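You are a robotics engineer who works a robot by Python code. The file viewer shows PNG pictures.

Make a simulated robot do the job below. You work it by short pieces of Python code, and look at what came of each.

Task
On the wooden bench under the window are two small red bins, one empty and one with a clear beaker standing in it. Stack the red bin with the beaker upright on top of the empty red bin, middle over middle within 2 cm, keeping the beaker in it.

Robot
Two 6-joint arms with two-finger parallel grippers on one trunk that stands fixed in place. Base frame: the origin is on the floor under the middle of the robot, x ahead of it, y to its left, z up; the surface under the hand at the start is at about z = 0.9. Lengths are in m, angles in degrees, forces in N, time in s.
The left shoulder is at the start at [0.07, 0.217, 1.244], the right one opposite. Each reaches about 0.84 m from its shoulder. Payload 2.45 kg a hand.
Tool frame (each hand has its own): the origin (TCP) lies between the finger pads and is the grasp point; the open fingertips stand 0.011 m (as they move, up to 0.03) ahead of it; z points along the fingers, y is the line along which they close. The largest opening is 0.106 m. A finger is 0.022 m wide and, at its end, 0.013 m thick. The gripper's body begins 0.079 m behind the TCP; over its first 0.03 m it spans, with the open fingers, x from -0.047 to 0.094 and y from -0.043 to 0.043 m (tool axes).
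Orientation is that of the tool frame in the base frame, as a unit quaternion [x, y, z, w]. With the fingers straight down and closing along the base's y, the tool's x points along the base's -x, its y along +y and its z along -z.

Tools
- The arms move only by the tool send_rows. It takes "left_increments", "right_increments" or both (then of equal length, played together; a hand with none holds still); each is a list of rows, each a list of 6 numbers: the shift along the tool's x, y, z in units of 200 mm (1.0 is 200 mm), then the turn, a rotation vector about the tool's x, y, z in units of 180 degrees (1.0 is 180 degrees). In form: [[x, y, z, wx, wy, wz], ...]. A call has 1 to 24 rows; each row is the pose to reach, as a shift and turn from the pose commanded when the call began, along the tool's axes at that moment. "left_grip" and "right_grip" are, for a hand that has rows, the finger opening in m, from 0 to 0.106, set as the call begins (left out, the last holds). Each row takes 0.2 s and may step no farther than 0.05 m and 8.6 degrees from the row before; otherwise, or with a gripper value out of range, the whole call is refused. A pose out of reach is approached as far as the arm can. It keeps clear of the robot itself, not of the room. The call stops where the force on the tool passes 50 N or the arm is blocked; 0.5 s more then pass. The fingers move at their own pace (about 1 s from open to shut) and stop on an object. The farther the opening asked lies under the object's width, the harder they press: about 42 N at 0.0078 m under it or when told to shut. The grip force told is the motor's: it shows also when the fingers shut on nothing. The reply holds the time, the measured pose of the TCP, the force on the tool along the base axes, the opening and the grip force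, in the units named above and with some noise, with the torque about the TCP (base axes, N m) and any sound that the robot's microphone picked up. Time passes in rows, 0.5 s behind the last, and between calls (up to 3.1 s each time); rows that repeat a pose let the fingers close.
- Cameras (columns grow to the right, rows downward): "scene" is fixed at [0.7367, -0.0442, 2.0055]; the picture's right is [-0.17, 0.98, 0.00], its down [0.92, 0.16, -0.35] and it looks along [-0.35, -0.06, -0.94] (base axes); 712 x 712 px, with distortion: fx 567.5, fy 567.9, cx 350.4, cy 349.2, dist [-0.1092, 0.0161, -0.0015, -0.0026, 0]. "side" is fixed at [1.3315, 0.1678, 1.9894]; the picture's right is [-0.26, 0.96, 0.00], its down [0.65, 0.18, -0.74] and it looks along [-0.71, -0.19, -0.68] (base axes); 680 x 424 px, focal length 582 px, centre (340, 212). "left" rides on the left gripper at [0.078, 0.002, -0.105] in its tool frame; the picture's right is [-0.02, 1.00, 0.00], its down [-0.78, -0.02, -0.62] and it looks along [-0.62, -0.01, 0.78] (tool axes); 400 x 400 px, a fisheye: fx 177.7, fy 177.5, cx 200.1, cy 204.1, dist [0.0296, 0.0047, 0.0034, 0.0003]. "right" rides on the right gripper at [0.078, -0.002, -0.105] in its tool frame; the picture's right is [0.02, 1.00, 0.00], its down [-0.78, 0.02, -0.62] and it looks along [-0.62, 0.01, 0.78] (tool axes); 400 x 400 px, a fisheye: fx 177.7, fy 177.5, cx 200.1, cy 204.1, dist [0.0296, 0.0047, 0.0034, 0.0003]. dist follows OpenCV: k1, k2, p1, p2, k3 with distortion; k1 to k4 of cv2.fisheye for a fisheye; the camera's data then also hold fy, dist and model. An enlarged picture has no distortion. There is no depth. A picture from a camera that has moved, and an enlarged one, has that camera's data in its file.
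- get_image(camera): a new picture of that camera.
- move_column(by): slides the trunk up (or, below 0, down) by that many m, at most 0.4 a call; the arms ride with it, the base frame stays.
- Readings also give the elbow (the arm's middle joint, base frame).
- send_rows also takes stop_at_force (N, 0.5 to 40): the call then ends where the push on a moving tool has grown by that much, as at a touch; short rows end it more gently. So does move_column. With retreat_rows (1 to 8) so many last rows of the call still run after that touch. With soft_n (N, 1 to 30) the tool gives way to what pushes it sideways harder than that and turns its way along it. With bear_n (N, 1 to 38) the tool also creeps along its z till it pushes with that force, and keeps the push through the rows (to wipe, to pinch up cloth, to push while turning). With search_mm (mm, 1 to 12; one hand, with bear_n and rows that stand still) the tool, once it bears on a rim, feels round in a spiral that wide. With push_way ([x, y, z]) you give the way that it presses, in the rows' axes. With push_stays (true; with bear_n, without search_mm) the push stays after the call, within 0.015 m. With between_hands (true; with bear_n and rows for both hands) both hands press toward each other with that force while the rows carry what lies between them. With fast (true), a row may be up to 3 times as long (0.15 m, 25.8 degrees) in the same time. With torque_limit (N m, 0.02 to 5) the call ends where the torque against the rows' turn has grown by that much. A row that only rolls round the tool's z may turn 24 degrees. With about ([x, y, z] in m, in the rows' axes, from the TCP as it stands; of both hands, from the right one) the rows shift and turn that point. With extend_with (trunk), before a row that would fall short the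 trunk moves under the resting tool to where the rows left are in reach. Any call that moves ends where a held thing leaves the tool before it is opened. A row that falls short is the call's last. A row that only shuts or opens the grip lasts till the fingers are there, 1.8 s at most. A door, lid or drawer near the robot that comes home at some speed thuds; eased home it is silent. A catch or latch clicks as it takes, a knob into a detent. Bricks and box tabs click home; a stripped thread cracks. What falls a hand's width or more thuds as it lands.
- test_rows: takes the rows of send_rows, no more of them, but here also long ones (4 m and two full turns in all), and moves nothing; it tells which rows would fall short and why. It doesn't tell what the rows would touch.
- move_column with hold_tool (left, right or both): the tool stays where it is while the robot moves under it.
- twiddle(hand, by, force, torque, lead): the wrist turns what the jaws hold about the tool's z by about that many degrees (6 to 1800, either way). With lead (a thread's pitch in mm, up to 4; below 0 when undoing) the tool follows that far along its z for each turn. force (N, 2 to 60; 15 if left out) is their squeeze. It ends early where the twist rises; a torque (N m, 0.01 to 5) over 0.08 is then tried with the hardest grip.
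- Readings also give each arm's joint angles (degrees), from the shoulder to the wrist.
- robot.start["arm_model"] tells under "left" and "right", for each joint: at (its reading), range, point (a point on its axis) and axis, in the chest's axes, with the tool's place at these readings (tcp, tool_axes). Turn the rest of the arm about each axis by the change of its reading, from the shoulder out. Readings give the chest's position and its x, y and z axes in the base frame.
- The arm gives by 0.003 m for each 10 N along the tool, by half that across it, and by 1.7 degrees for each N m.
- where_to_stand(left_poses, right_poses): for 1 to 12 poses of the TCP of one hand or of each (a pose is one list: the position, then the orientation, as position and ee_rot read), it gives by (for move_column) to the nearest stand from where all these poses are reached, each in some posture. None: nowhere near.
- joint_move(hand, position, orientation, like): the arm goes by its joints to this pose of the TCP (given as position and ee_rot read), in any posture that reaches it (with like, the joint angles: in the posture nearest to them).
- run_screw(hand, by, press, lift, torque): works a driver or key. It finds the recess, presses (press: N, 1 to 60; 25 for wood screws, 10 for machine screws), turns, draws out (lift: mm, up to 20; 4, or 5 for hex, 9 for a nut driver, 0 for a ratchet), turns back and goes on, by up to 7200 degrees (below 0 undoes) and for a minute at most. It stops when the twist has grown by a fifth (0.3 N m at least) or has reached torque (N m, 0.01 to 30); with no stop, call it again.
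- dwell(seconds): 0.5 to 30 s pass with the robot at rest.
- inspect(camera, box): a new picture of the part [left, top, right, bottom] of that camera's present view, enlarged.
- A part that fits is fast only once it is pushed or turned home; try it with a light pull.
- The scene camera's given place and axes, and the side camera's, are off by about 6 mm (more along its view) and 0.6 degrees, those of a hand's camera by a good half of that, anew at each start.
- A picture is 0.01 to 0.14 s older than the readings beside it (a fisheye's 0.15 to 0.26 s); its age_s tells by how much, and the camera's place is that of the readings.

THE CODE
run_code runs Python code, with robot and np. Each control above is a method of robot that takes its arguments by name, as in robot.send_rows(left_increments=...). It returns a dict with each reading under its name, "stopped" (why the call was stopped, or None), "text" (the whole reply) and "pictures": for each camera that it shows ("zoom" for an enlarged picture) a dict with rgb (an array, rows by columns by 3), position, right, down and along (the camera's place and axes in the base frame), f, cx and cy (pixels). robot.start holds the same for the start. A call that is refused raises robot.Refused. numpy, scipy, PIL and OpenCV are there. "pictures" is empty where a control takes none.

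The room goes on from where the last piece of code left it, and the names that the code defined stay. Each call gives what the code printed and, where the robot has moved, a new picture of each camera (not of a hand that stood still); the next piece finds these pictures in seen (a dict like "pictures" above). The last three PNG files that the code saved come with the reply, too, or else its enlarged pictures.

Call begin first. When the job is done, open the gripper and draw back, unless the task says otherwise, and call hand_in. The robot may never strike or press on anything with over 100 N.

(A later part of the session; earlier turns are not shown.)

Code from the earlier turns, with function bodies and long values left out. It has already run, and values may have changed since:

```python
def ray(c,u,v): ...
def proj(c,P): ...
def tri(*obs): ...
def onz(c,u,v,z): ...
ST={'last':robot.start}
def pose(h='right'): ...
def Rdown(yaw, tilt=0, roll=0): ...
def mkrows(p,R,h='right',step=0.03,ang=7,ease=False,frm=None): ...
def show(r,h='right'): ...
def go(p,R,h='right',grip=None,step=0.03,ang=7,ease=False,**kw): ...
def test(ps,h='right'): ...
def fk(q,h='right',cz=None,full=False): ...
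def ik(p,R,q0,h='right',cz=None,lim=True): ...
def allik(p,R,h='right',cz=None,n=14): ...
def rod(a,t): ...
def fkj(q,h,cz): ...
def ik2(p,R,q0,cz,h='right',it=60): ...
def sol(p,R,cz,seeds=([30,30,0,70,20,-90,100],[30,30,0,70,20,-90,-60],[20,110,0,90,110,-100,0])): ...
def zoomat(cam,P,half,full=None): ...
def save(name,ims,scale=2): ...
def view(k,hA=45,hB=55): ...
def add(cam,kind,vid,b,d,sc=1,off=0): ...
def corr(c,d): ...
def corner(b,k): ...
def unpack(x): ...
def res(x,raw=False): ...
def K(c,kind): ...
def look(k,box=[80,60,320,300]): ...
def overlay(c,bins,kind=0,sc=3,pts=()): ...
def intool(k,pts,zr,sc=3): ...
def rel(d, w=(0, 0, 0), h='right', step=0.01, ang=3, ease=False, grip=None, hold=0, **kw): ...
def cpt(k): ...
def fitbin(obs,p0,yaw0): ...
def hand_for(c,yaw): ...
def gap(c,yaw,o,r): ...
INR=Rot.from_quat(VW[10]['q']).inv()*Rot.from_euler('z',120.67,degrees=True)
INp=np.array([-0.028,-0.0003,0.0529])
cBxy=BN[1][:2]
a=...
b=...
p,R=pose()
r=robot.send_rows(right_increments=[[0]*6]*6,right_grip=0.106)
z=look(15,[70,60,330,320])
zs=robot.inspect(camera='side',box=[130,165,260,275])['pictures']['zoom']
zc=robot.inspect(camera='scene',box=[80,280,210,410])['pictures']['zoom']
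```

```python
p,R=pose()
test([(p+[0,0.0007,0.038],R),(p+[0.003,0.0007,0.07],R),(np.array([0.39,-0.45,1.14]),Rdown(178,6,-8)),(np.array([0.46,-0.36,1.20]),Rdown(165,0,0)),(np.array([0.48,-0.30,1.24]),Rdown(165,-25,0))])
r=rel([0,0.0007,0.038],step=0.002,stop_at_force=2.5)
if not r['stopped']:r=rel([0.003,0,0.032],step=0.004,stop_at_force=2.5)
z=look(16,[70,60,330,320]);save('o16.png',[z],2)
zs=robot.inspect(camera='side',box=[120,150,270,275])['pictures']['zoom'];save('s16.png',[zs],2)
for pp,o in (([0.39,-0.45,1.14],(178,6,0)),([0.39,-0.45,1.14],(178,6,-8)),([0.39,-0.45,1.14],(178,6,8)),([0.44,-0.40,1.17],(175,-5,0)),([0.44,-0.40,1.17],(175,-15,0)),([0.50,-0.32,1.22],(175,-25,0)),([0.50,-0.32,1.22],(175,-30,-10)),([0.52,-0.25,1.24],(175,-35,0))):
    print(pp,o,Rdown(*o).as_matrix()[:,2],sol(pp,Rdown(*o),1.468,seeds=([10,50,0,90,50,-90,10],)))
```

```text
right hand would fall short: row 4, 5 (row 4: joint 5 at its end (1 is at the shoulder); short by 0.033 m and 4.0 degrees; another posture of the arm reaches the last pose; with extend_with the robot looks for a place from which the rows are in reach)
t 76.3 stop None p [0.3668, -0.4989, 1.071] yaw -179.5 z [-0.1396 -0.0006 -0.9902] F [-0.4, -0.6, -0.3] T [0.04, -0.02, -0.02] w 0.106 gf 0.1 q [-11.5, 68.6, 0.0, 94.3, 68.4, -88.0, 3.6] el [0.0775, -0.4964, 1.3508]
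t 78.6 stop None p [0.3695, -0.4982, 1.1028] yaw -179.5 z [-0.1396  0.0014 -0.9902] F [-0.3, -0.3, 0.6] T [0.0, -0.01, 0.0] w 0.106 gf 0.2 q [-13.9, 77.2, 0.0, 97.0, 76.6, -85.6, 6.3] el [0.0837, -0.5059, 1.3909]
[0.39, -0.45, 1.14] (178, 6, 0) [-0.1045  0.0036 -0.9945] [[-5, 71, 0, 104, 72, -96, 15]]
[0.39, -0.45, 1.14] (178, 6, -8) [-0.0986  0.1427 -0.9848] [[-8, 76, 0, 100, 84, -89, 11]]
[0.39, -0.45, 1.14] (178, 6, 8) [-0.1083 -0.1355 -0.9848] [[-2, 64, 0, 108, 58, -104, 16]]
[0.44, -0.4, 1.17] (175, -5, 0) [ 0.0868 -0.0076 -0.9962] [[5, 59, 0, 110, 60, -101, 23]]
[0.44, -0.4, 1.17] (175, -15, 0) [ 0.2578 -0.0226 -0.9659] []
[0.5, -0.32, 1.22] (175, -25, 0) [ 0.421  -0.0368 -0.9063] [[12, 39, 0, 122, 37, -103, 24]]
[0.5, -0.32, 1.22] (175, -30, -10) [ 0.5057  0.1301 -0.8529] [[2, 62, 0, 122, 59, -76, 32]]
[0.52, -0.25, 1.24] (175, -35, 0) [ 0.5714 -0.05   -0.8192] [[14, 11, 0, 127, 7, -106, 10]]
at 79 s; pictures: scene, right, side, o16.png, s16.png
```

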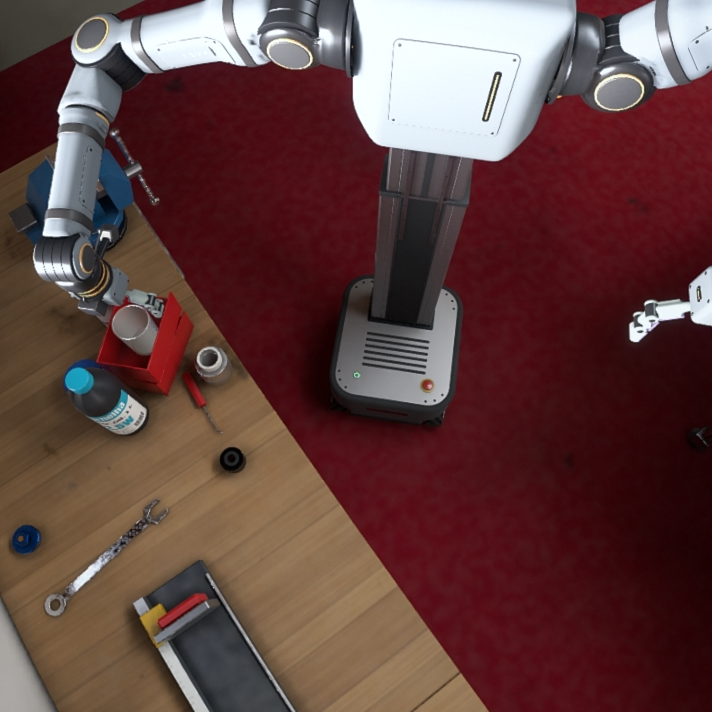

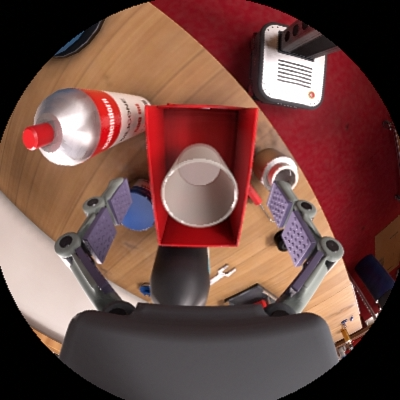

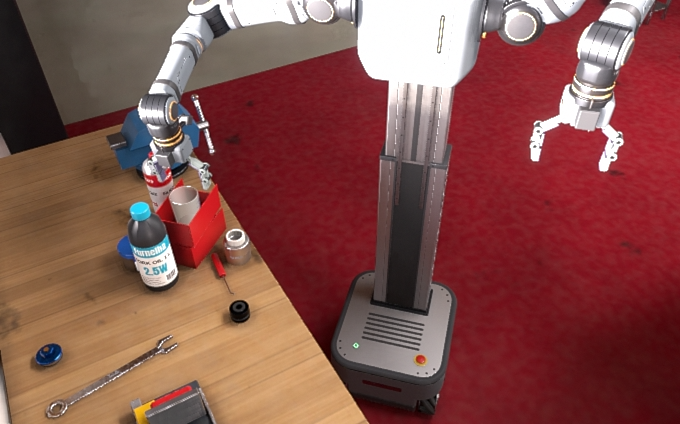

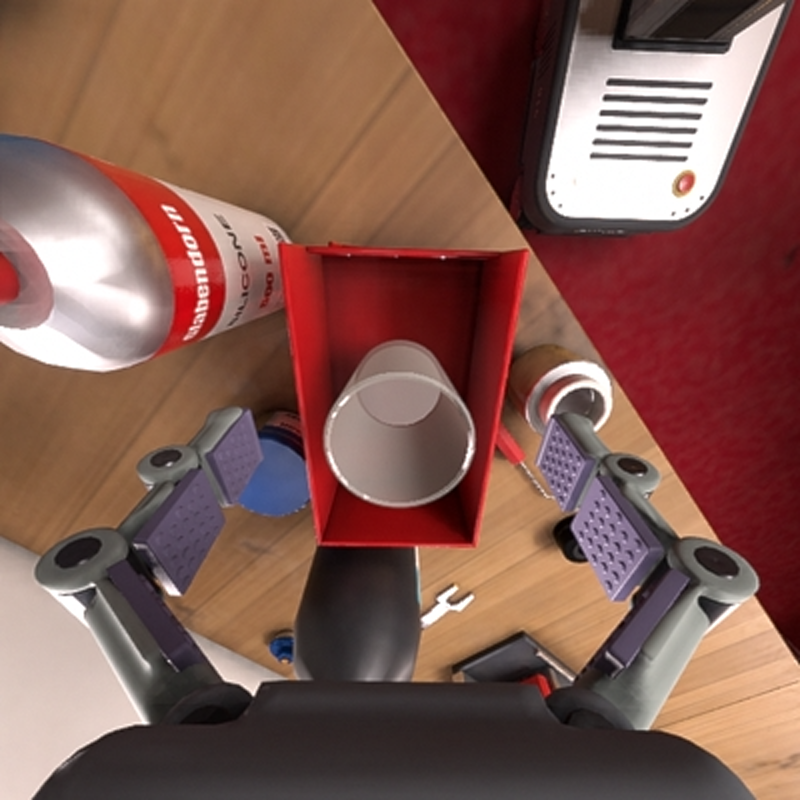

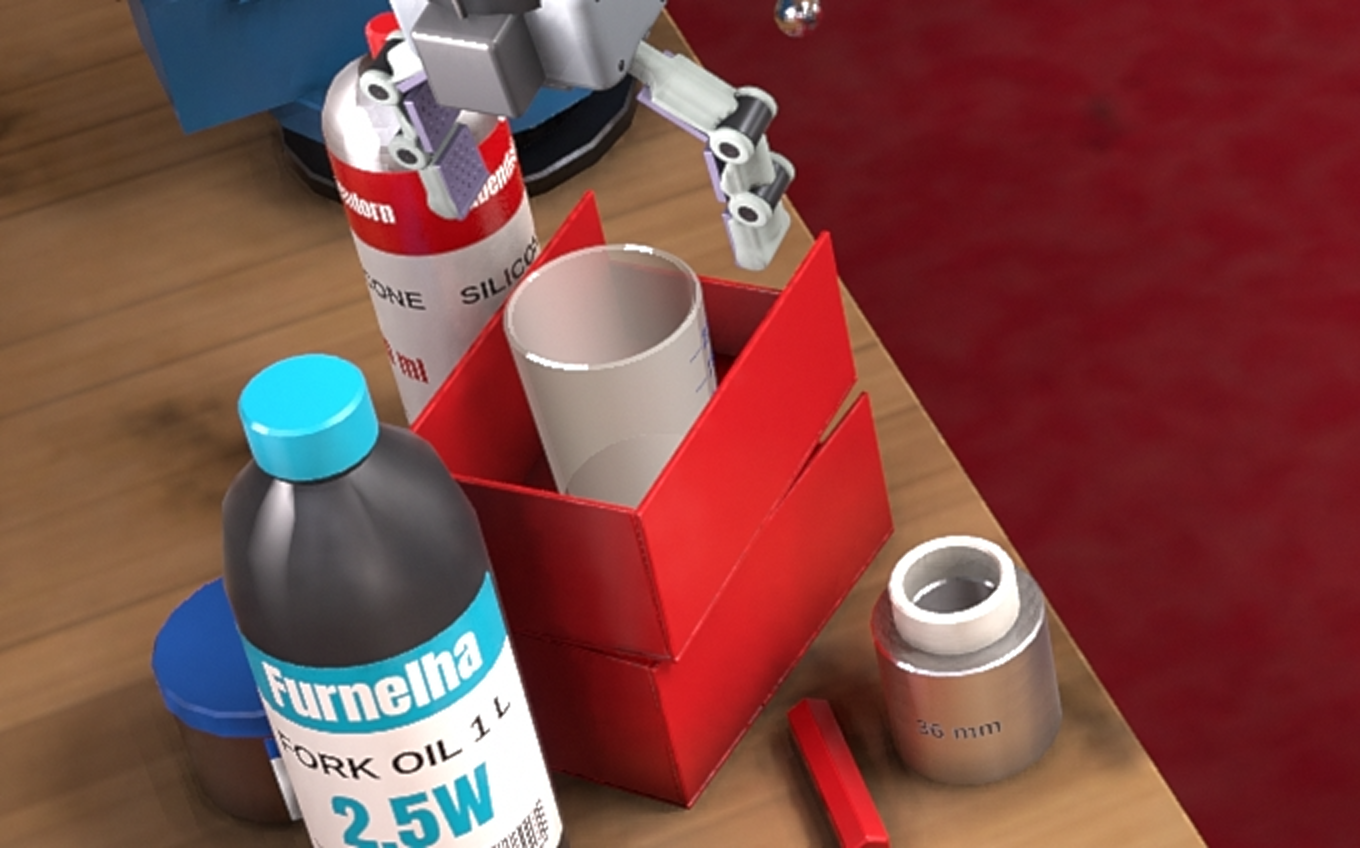

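```python
OUT=[(np.array([0.39,-0.45,1.14]),Rdown(178,6,0)),(np.array([0.44,-0.39,1.17]),Rdown(175,-5,0)),(np.array([0.50,-0.30,1.21]),Rdown(175,-25,-3))]
p0,R0=pose()
t=robot.test_rows(right_increments=[list(map(float,np.r_[R0.inv().apply(p-p0)/0.2,(R0.inv()*R).as_rotvec()/np.pi])) for p,R in OUT])['text'];print(t)
if 'every row' in t:
    for p,R in OUT:
        r=go(p,R,step=0.012,ang=3,ease=True)
        if r['stopped']:break
r=robot.dwell(seconds=4);ST['last']=r;show(r)
zs=robot.inspect(camera='side',box=[130,165,260,275])['pictures']['zoom']
zc=robot.inspect(camera='scene',box=[80,280,210,410])['pictures']['zoom']
zh=zoomat('right',np.r_[cBxy,0.99],65)
save('s17.png',[zs],2);save('c17.png',[zc],1.5);save('h17.png',[zh],2)
```

```text
every row is in reach
t 81.4 stop None p [0.3902, -0.4484, 1.1399] yaw 177.9 z [-0.1098  0.006  -0.9939] F [0.8, -0.3, -0.6] T [0.01, -0.01, 0.0] w 0.106 gf 0.1 q [-5.5, 72.0, 0.0, 104.5, 73.1, -94.9, 15.9] el [0.0921, -0.5004, 1.3678]
t 84.1 stop None p [0.4401, -0.3902, 1.1708] yaw 175.0 z [ 0.0877 -0.0079 -0.9961] F [0.6, 0.0, -0.4] T [-0.03, 0.02, 0.0] w 0.106 gf 0.1 q [5.0, 57.8, 0.0, 112.2, 59.3, -101.6, 24.0] el [0.1091, -0.4686, 1.3082]
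t 87.9 stop None p [0.4998, -0.3009, 1.2088] yaw 174.8 z [ 0.4264  0.0166 -0.9044] F [0.8, -0.1, -0.4] T [0.01, 0.02, -0.01] w 0.106 gf 0.0 q [10.8, 36.3, 0.0, 122.6, 36.7, -101.7, 23.8] el [0.1437, -0.393, 1.2336]
t 91.9 stop None p [0.4996, -0.301, 1.2086] yaw 174.8 z [ 0.4264  0.0166 -0.9044] F [-1.4, -0.5, 0.3] T [0.01, 0.02, -0.06] w 0.106 gf 0.0 q [10.8, 36.3, 0.0, 122.6, 36.7, -101.7, 23.8] el [0.1437, -0.393, 1.2336]
at 92 s; pictures: scene, right, side, s17.png, c17.png, h17.png
```

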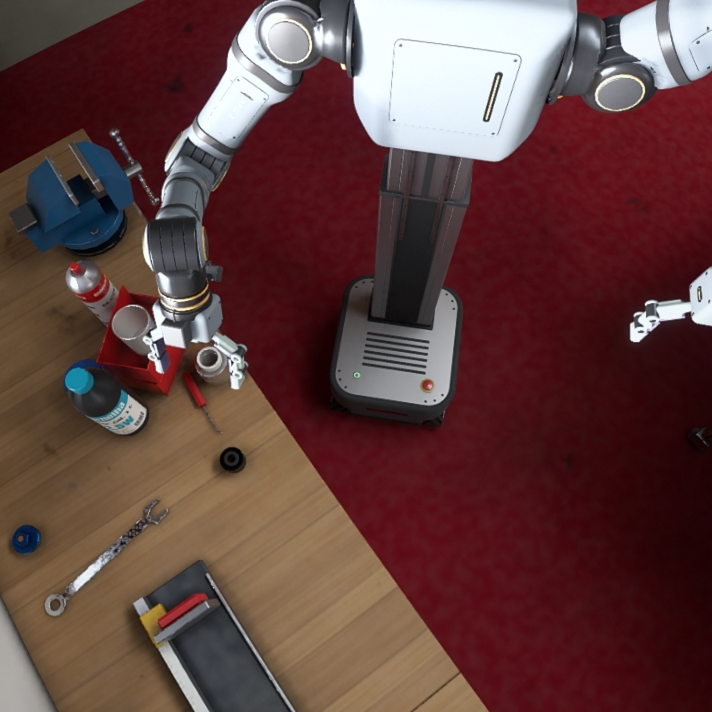

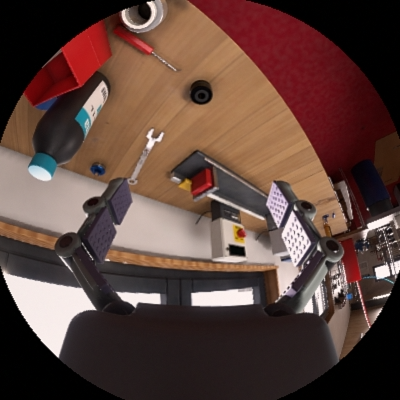

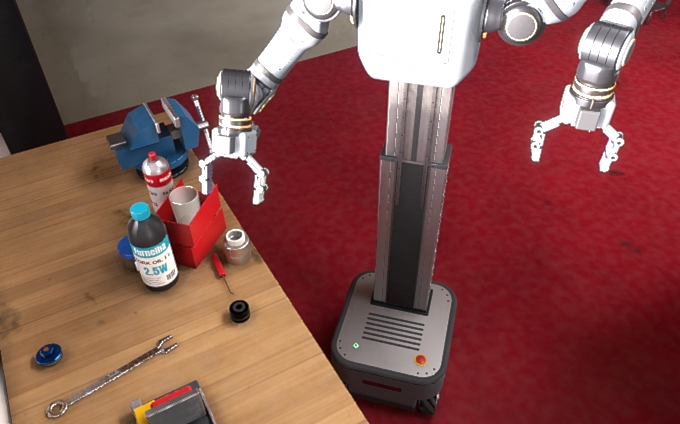

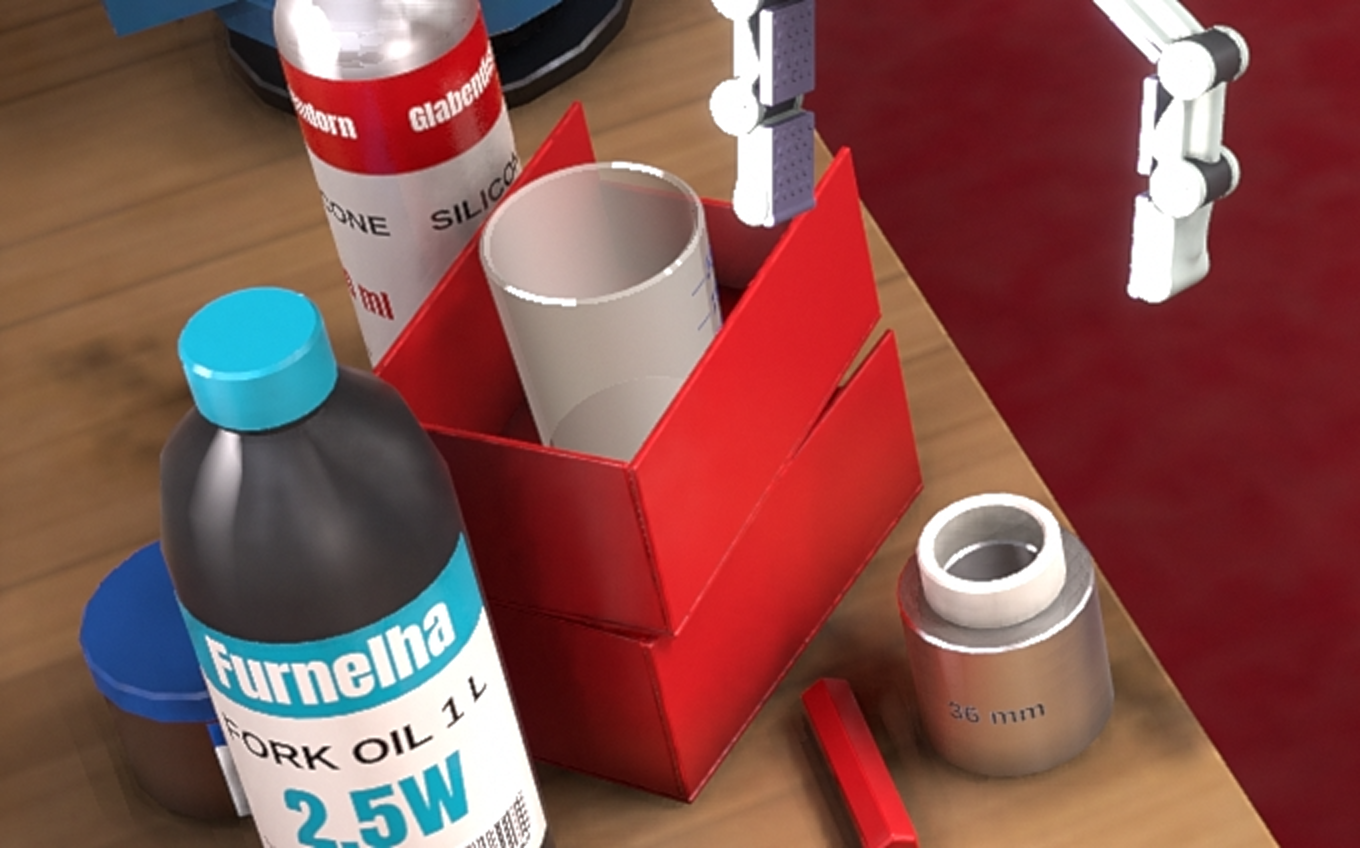

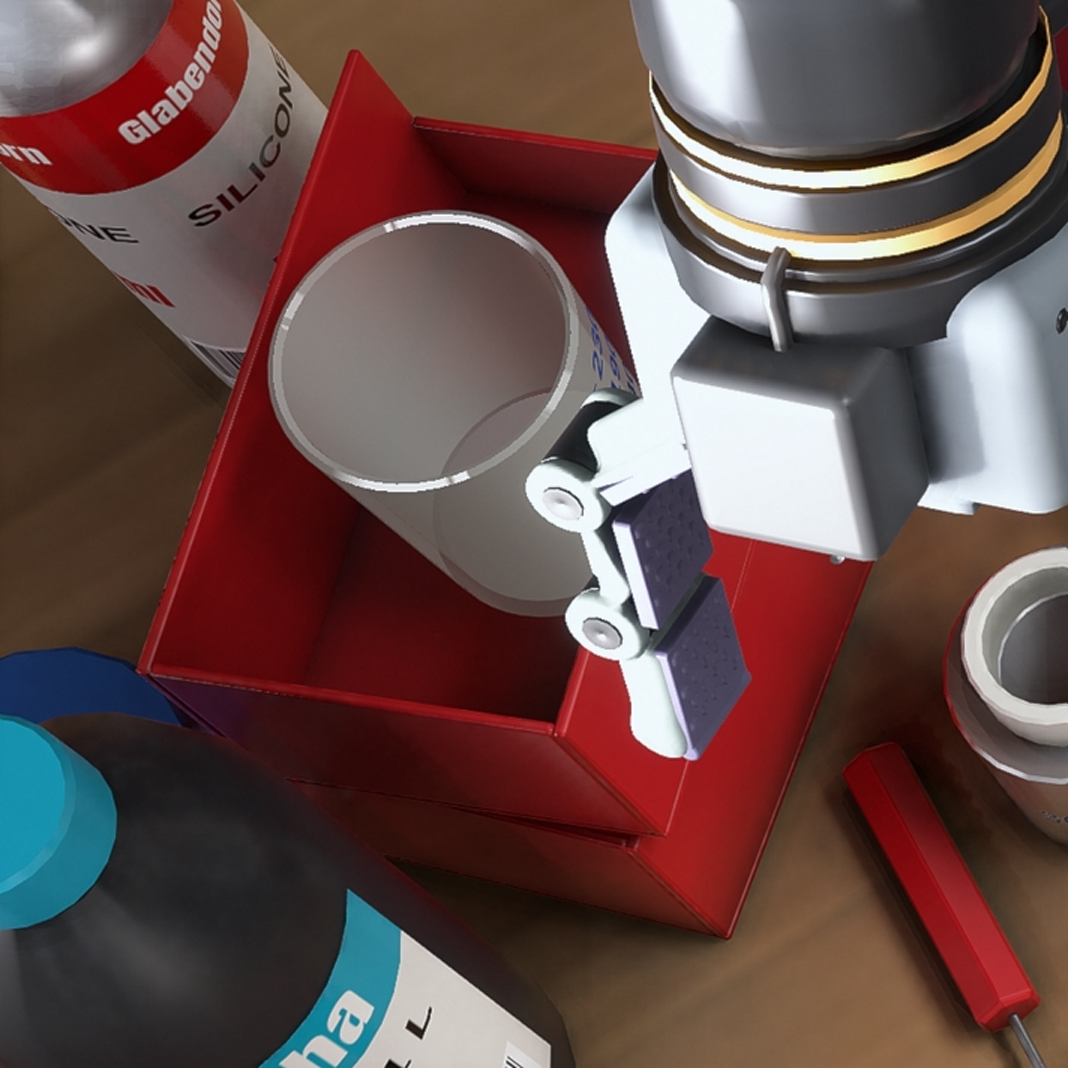

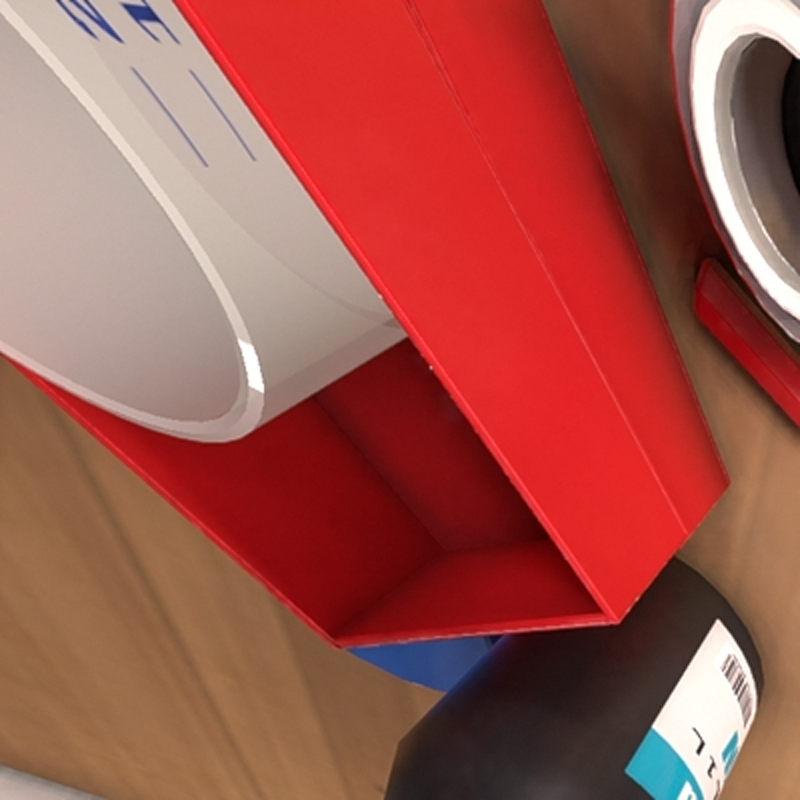

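```python
a=fitbin([(K(zs,2),2,dict(FMT=(848,146),FMB=(881,316),KMT=(633,467),KMB=(673,636),FPT=(578,101))),(K(zc,1),1.5,dict(FPT=(354,49),KMT=(557,736),KMB=(667,836),KPT=(137,671)))],[.385,-.497,.98],180)
b=fitbin([(K(zs,2),2,dict(FMT=(891,329),FMB=(923,487),KMT=(649,645),KMB=(690,802))),(K(zc,1),1.5,dict(KMT=(633,852),KMB=(728,939)))],[.385,-.497,.9],175)
print(a[0]-b[0],np.linalg.norm((a[0]-b[0])[:2]))
```

```text
bin at [ 0.3852 -0.498   0.9775] ypr [-179.999    -0.1974   -0.5104] rms 0.5937235558204811
bin at [ 0.386  -0.4983  0.9037] ypr [175.3579  -0.2024  -0.0512] rms 0.40534903742595807
[-0.0009  0.0003  0.0739] 0.0009348991440732655
at 92 s; pictures: none, as the robot has not moved
```

Request:
hand_in()

```text
Handed in.
```

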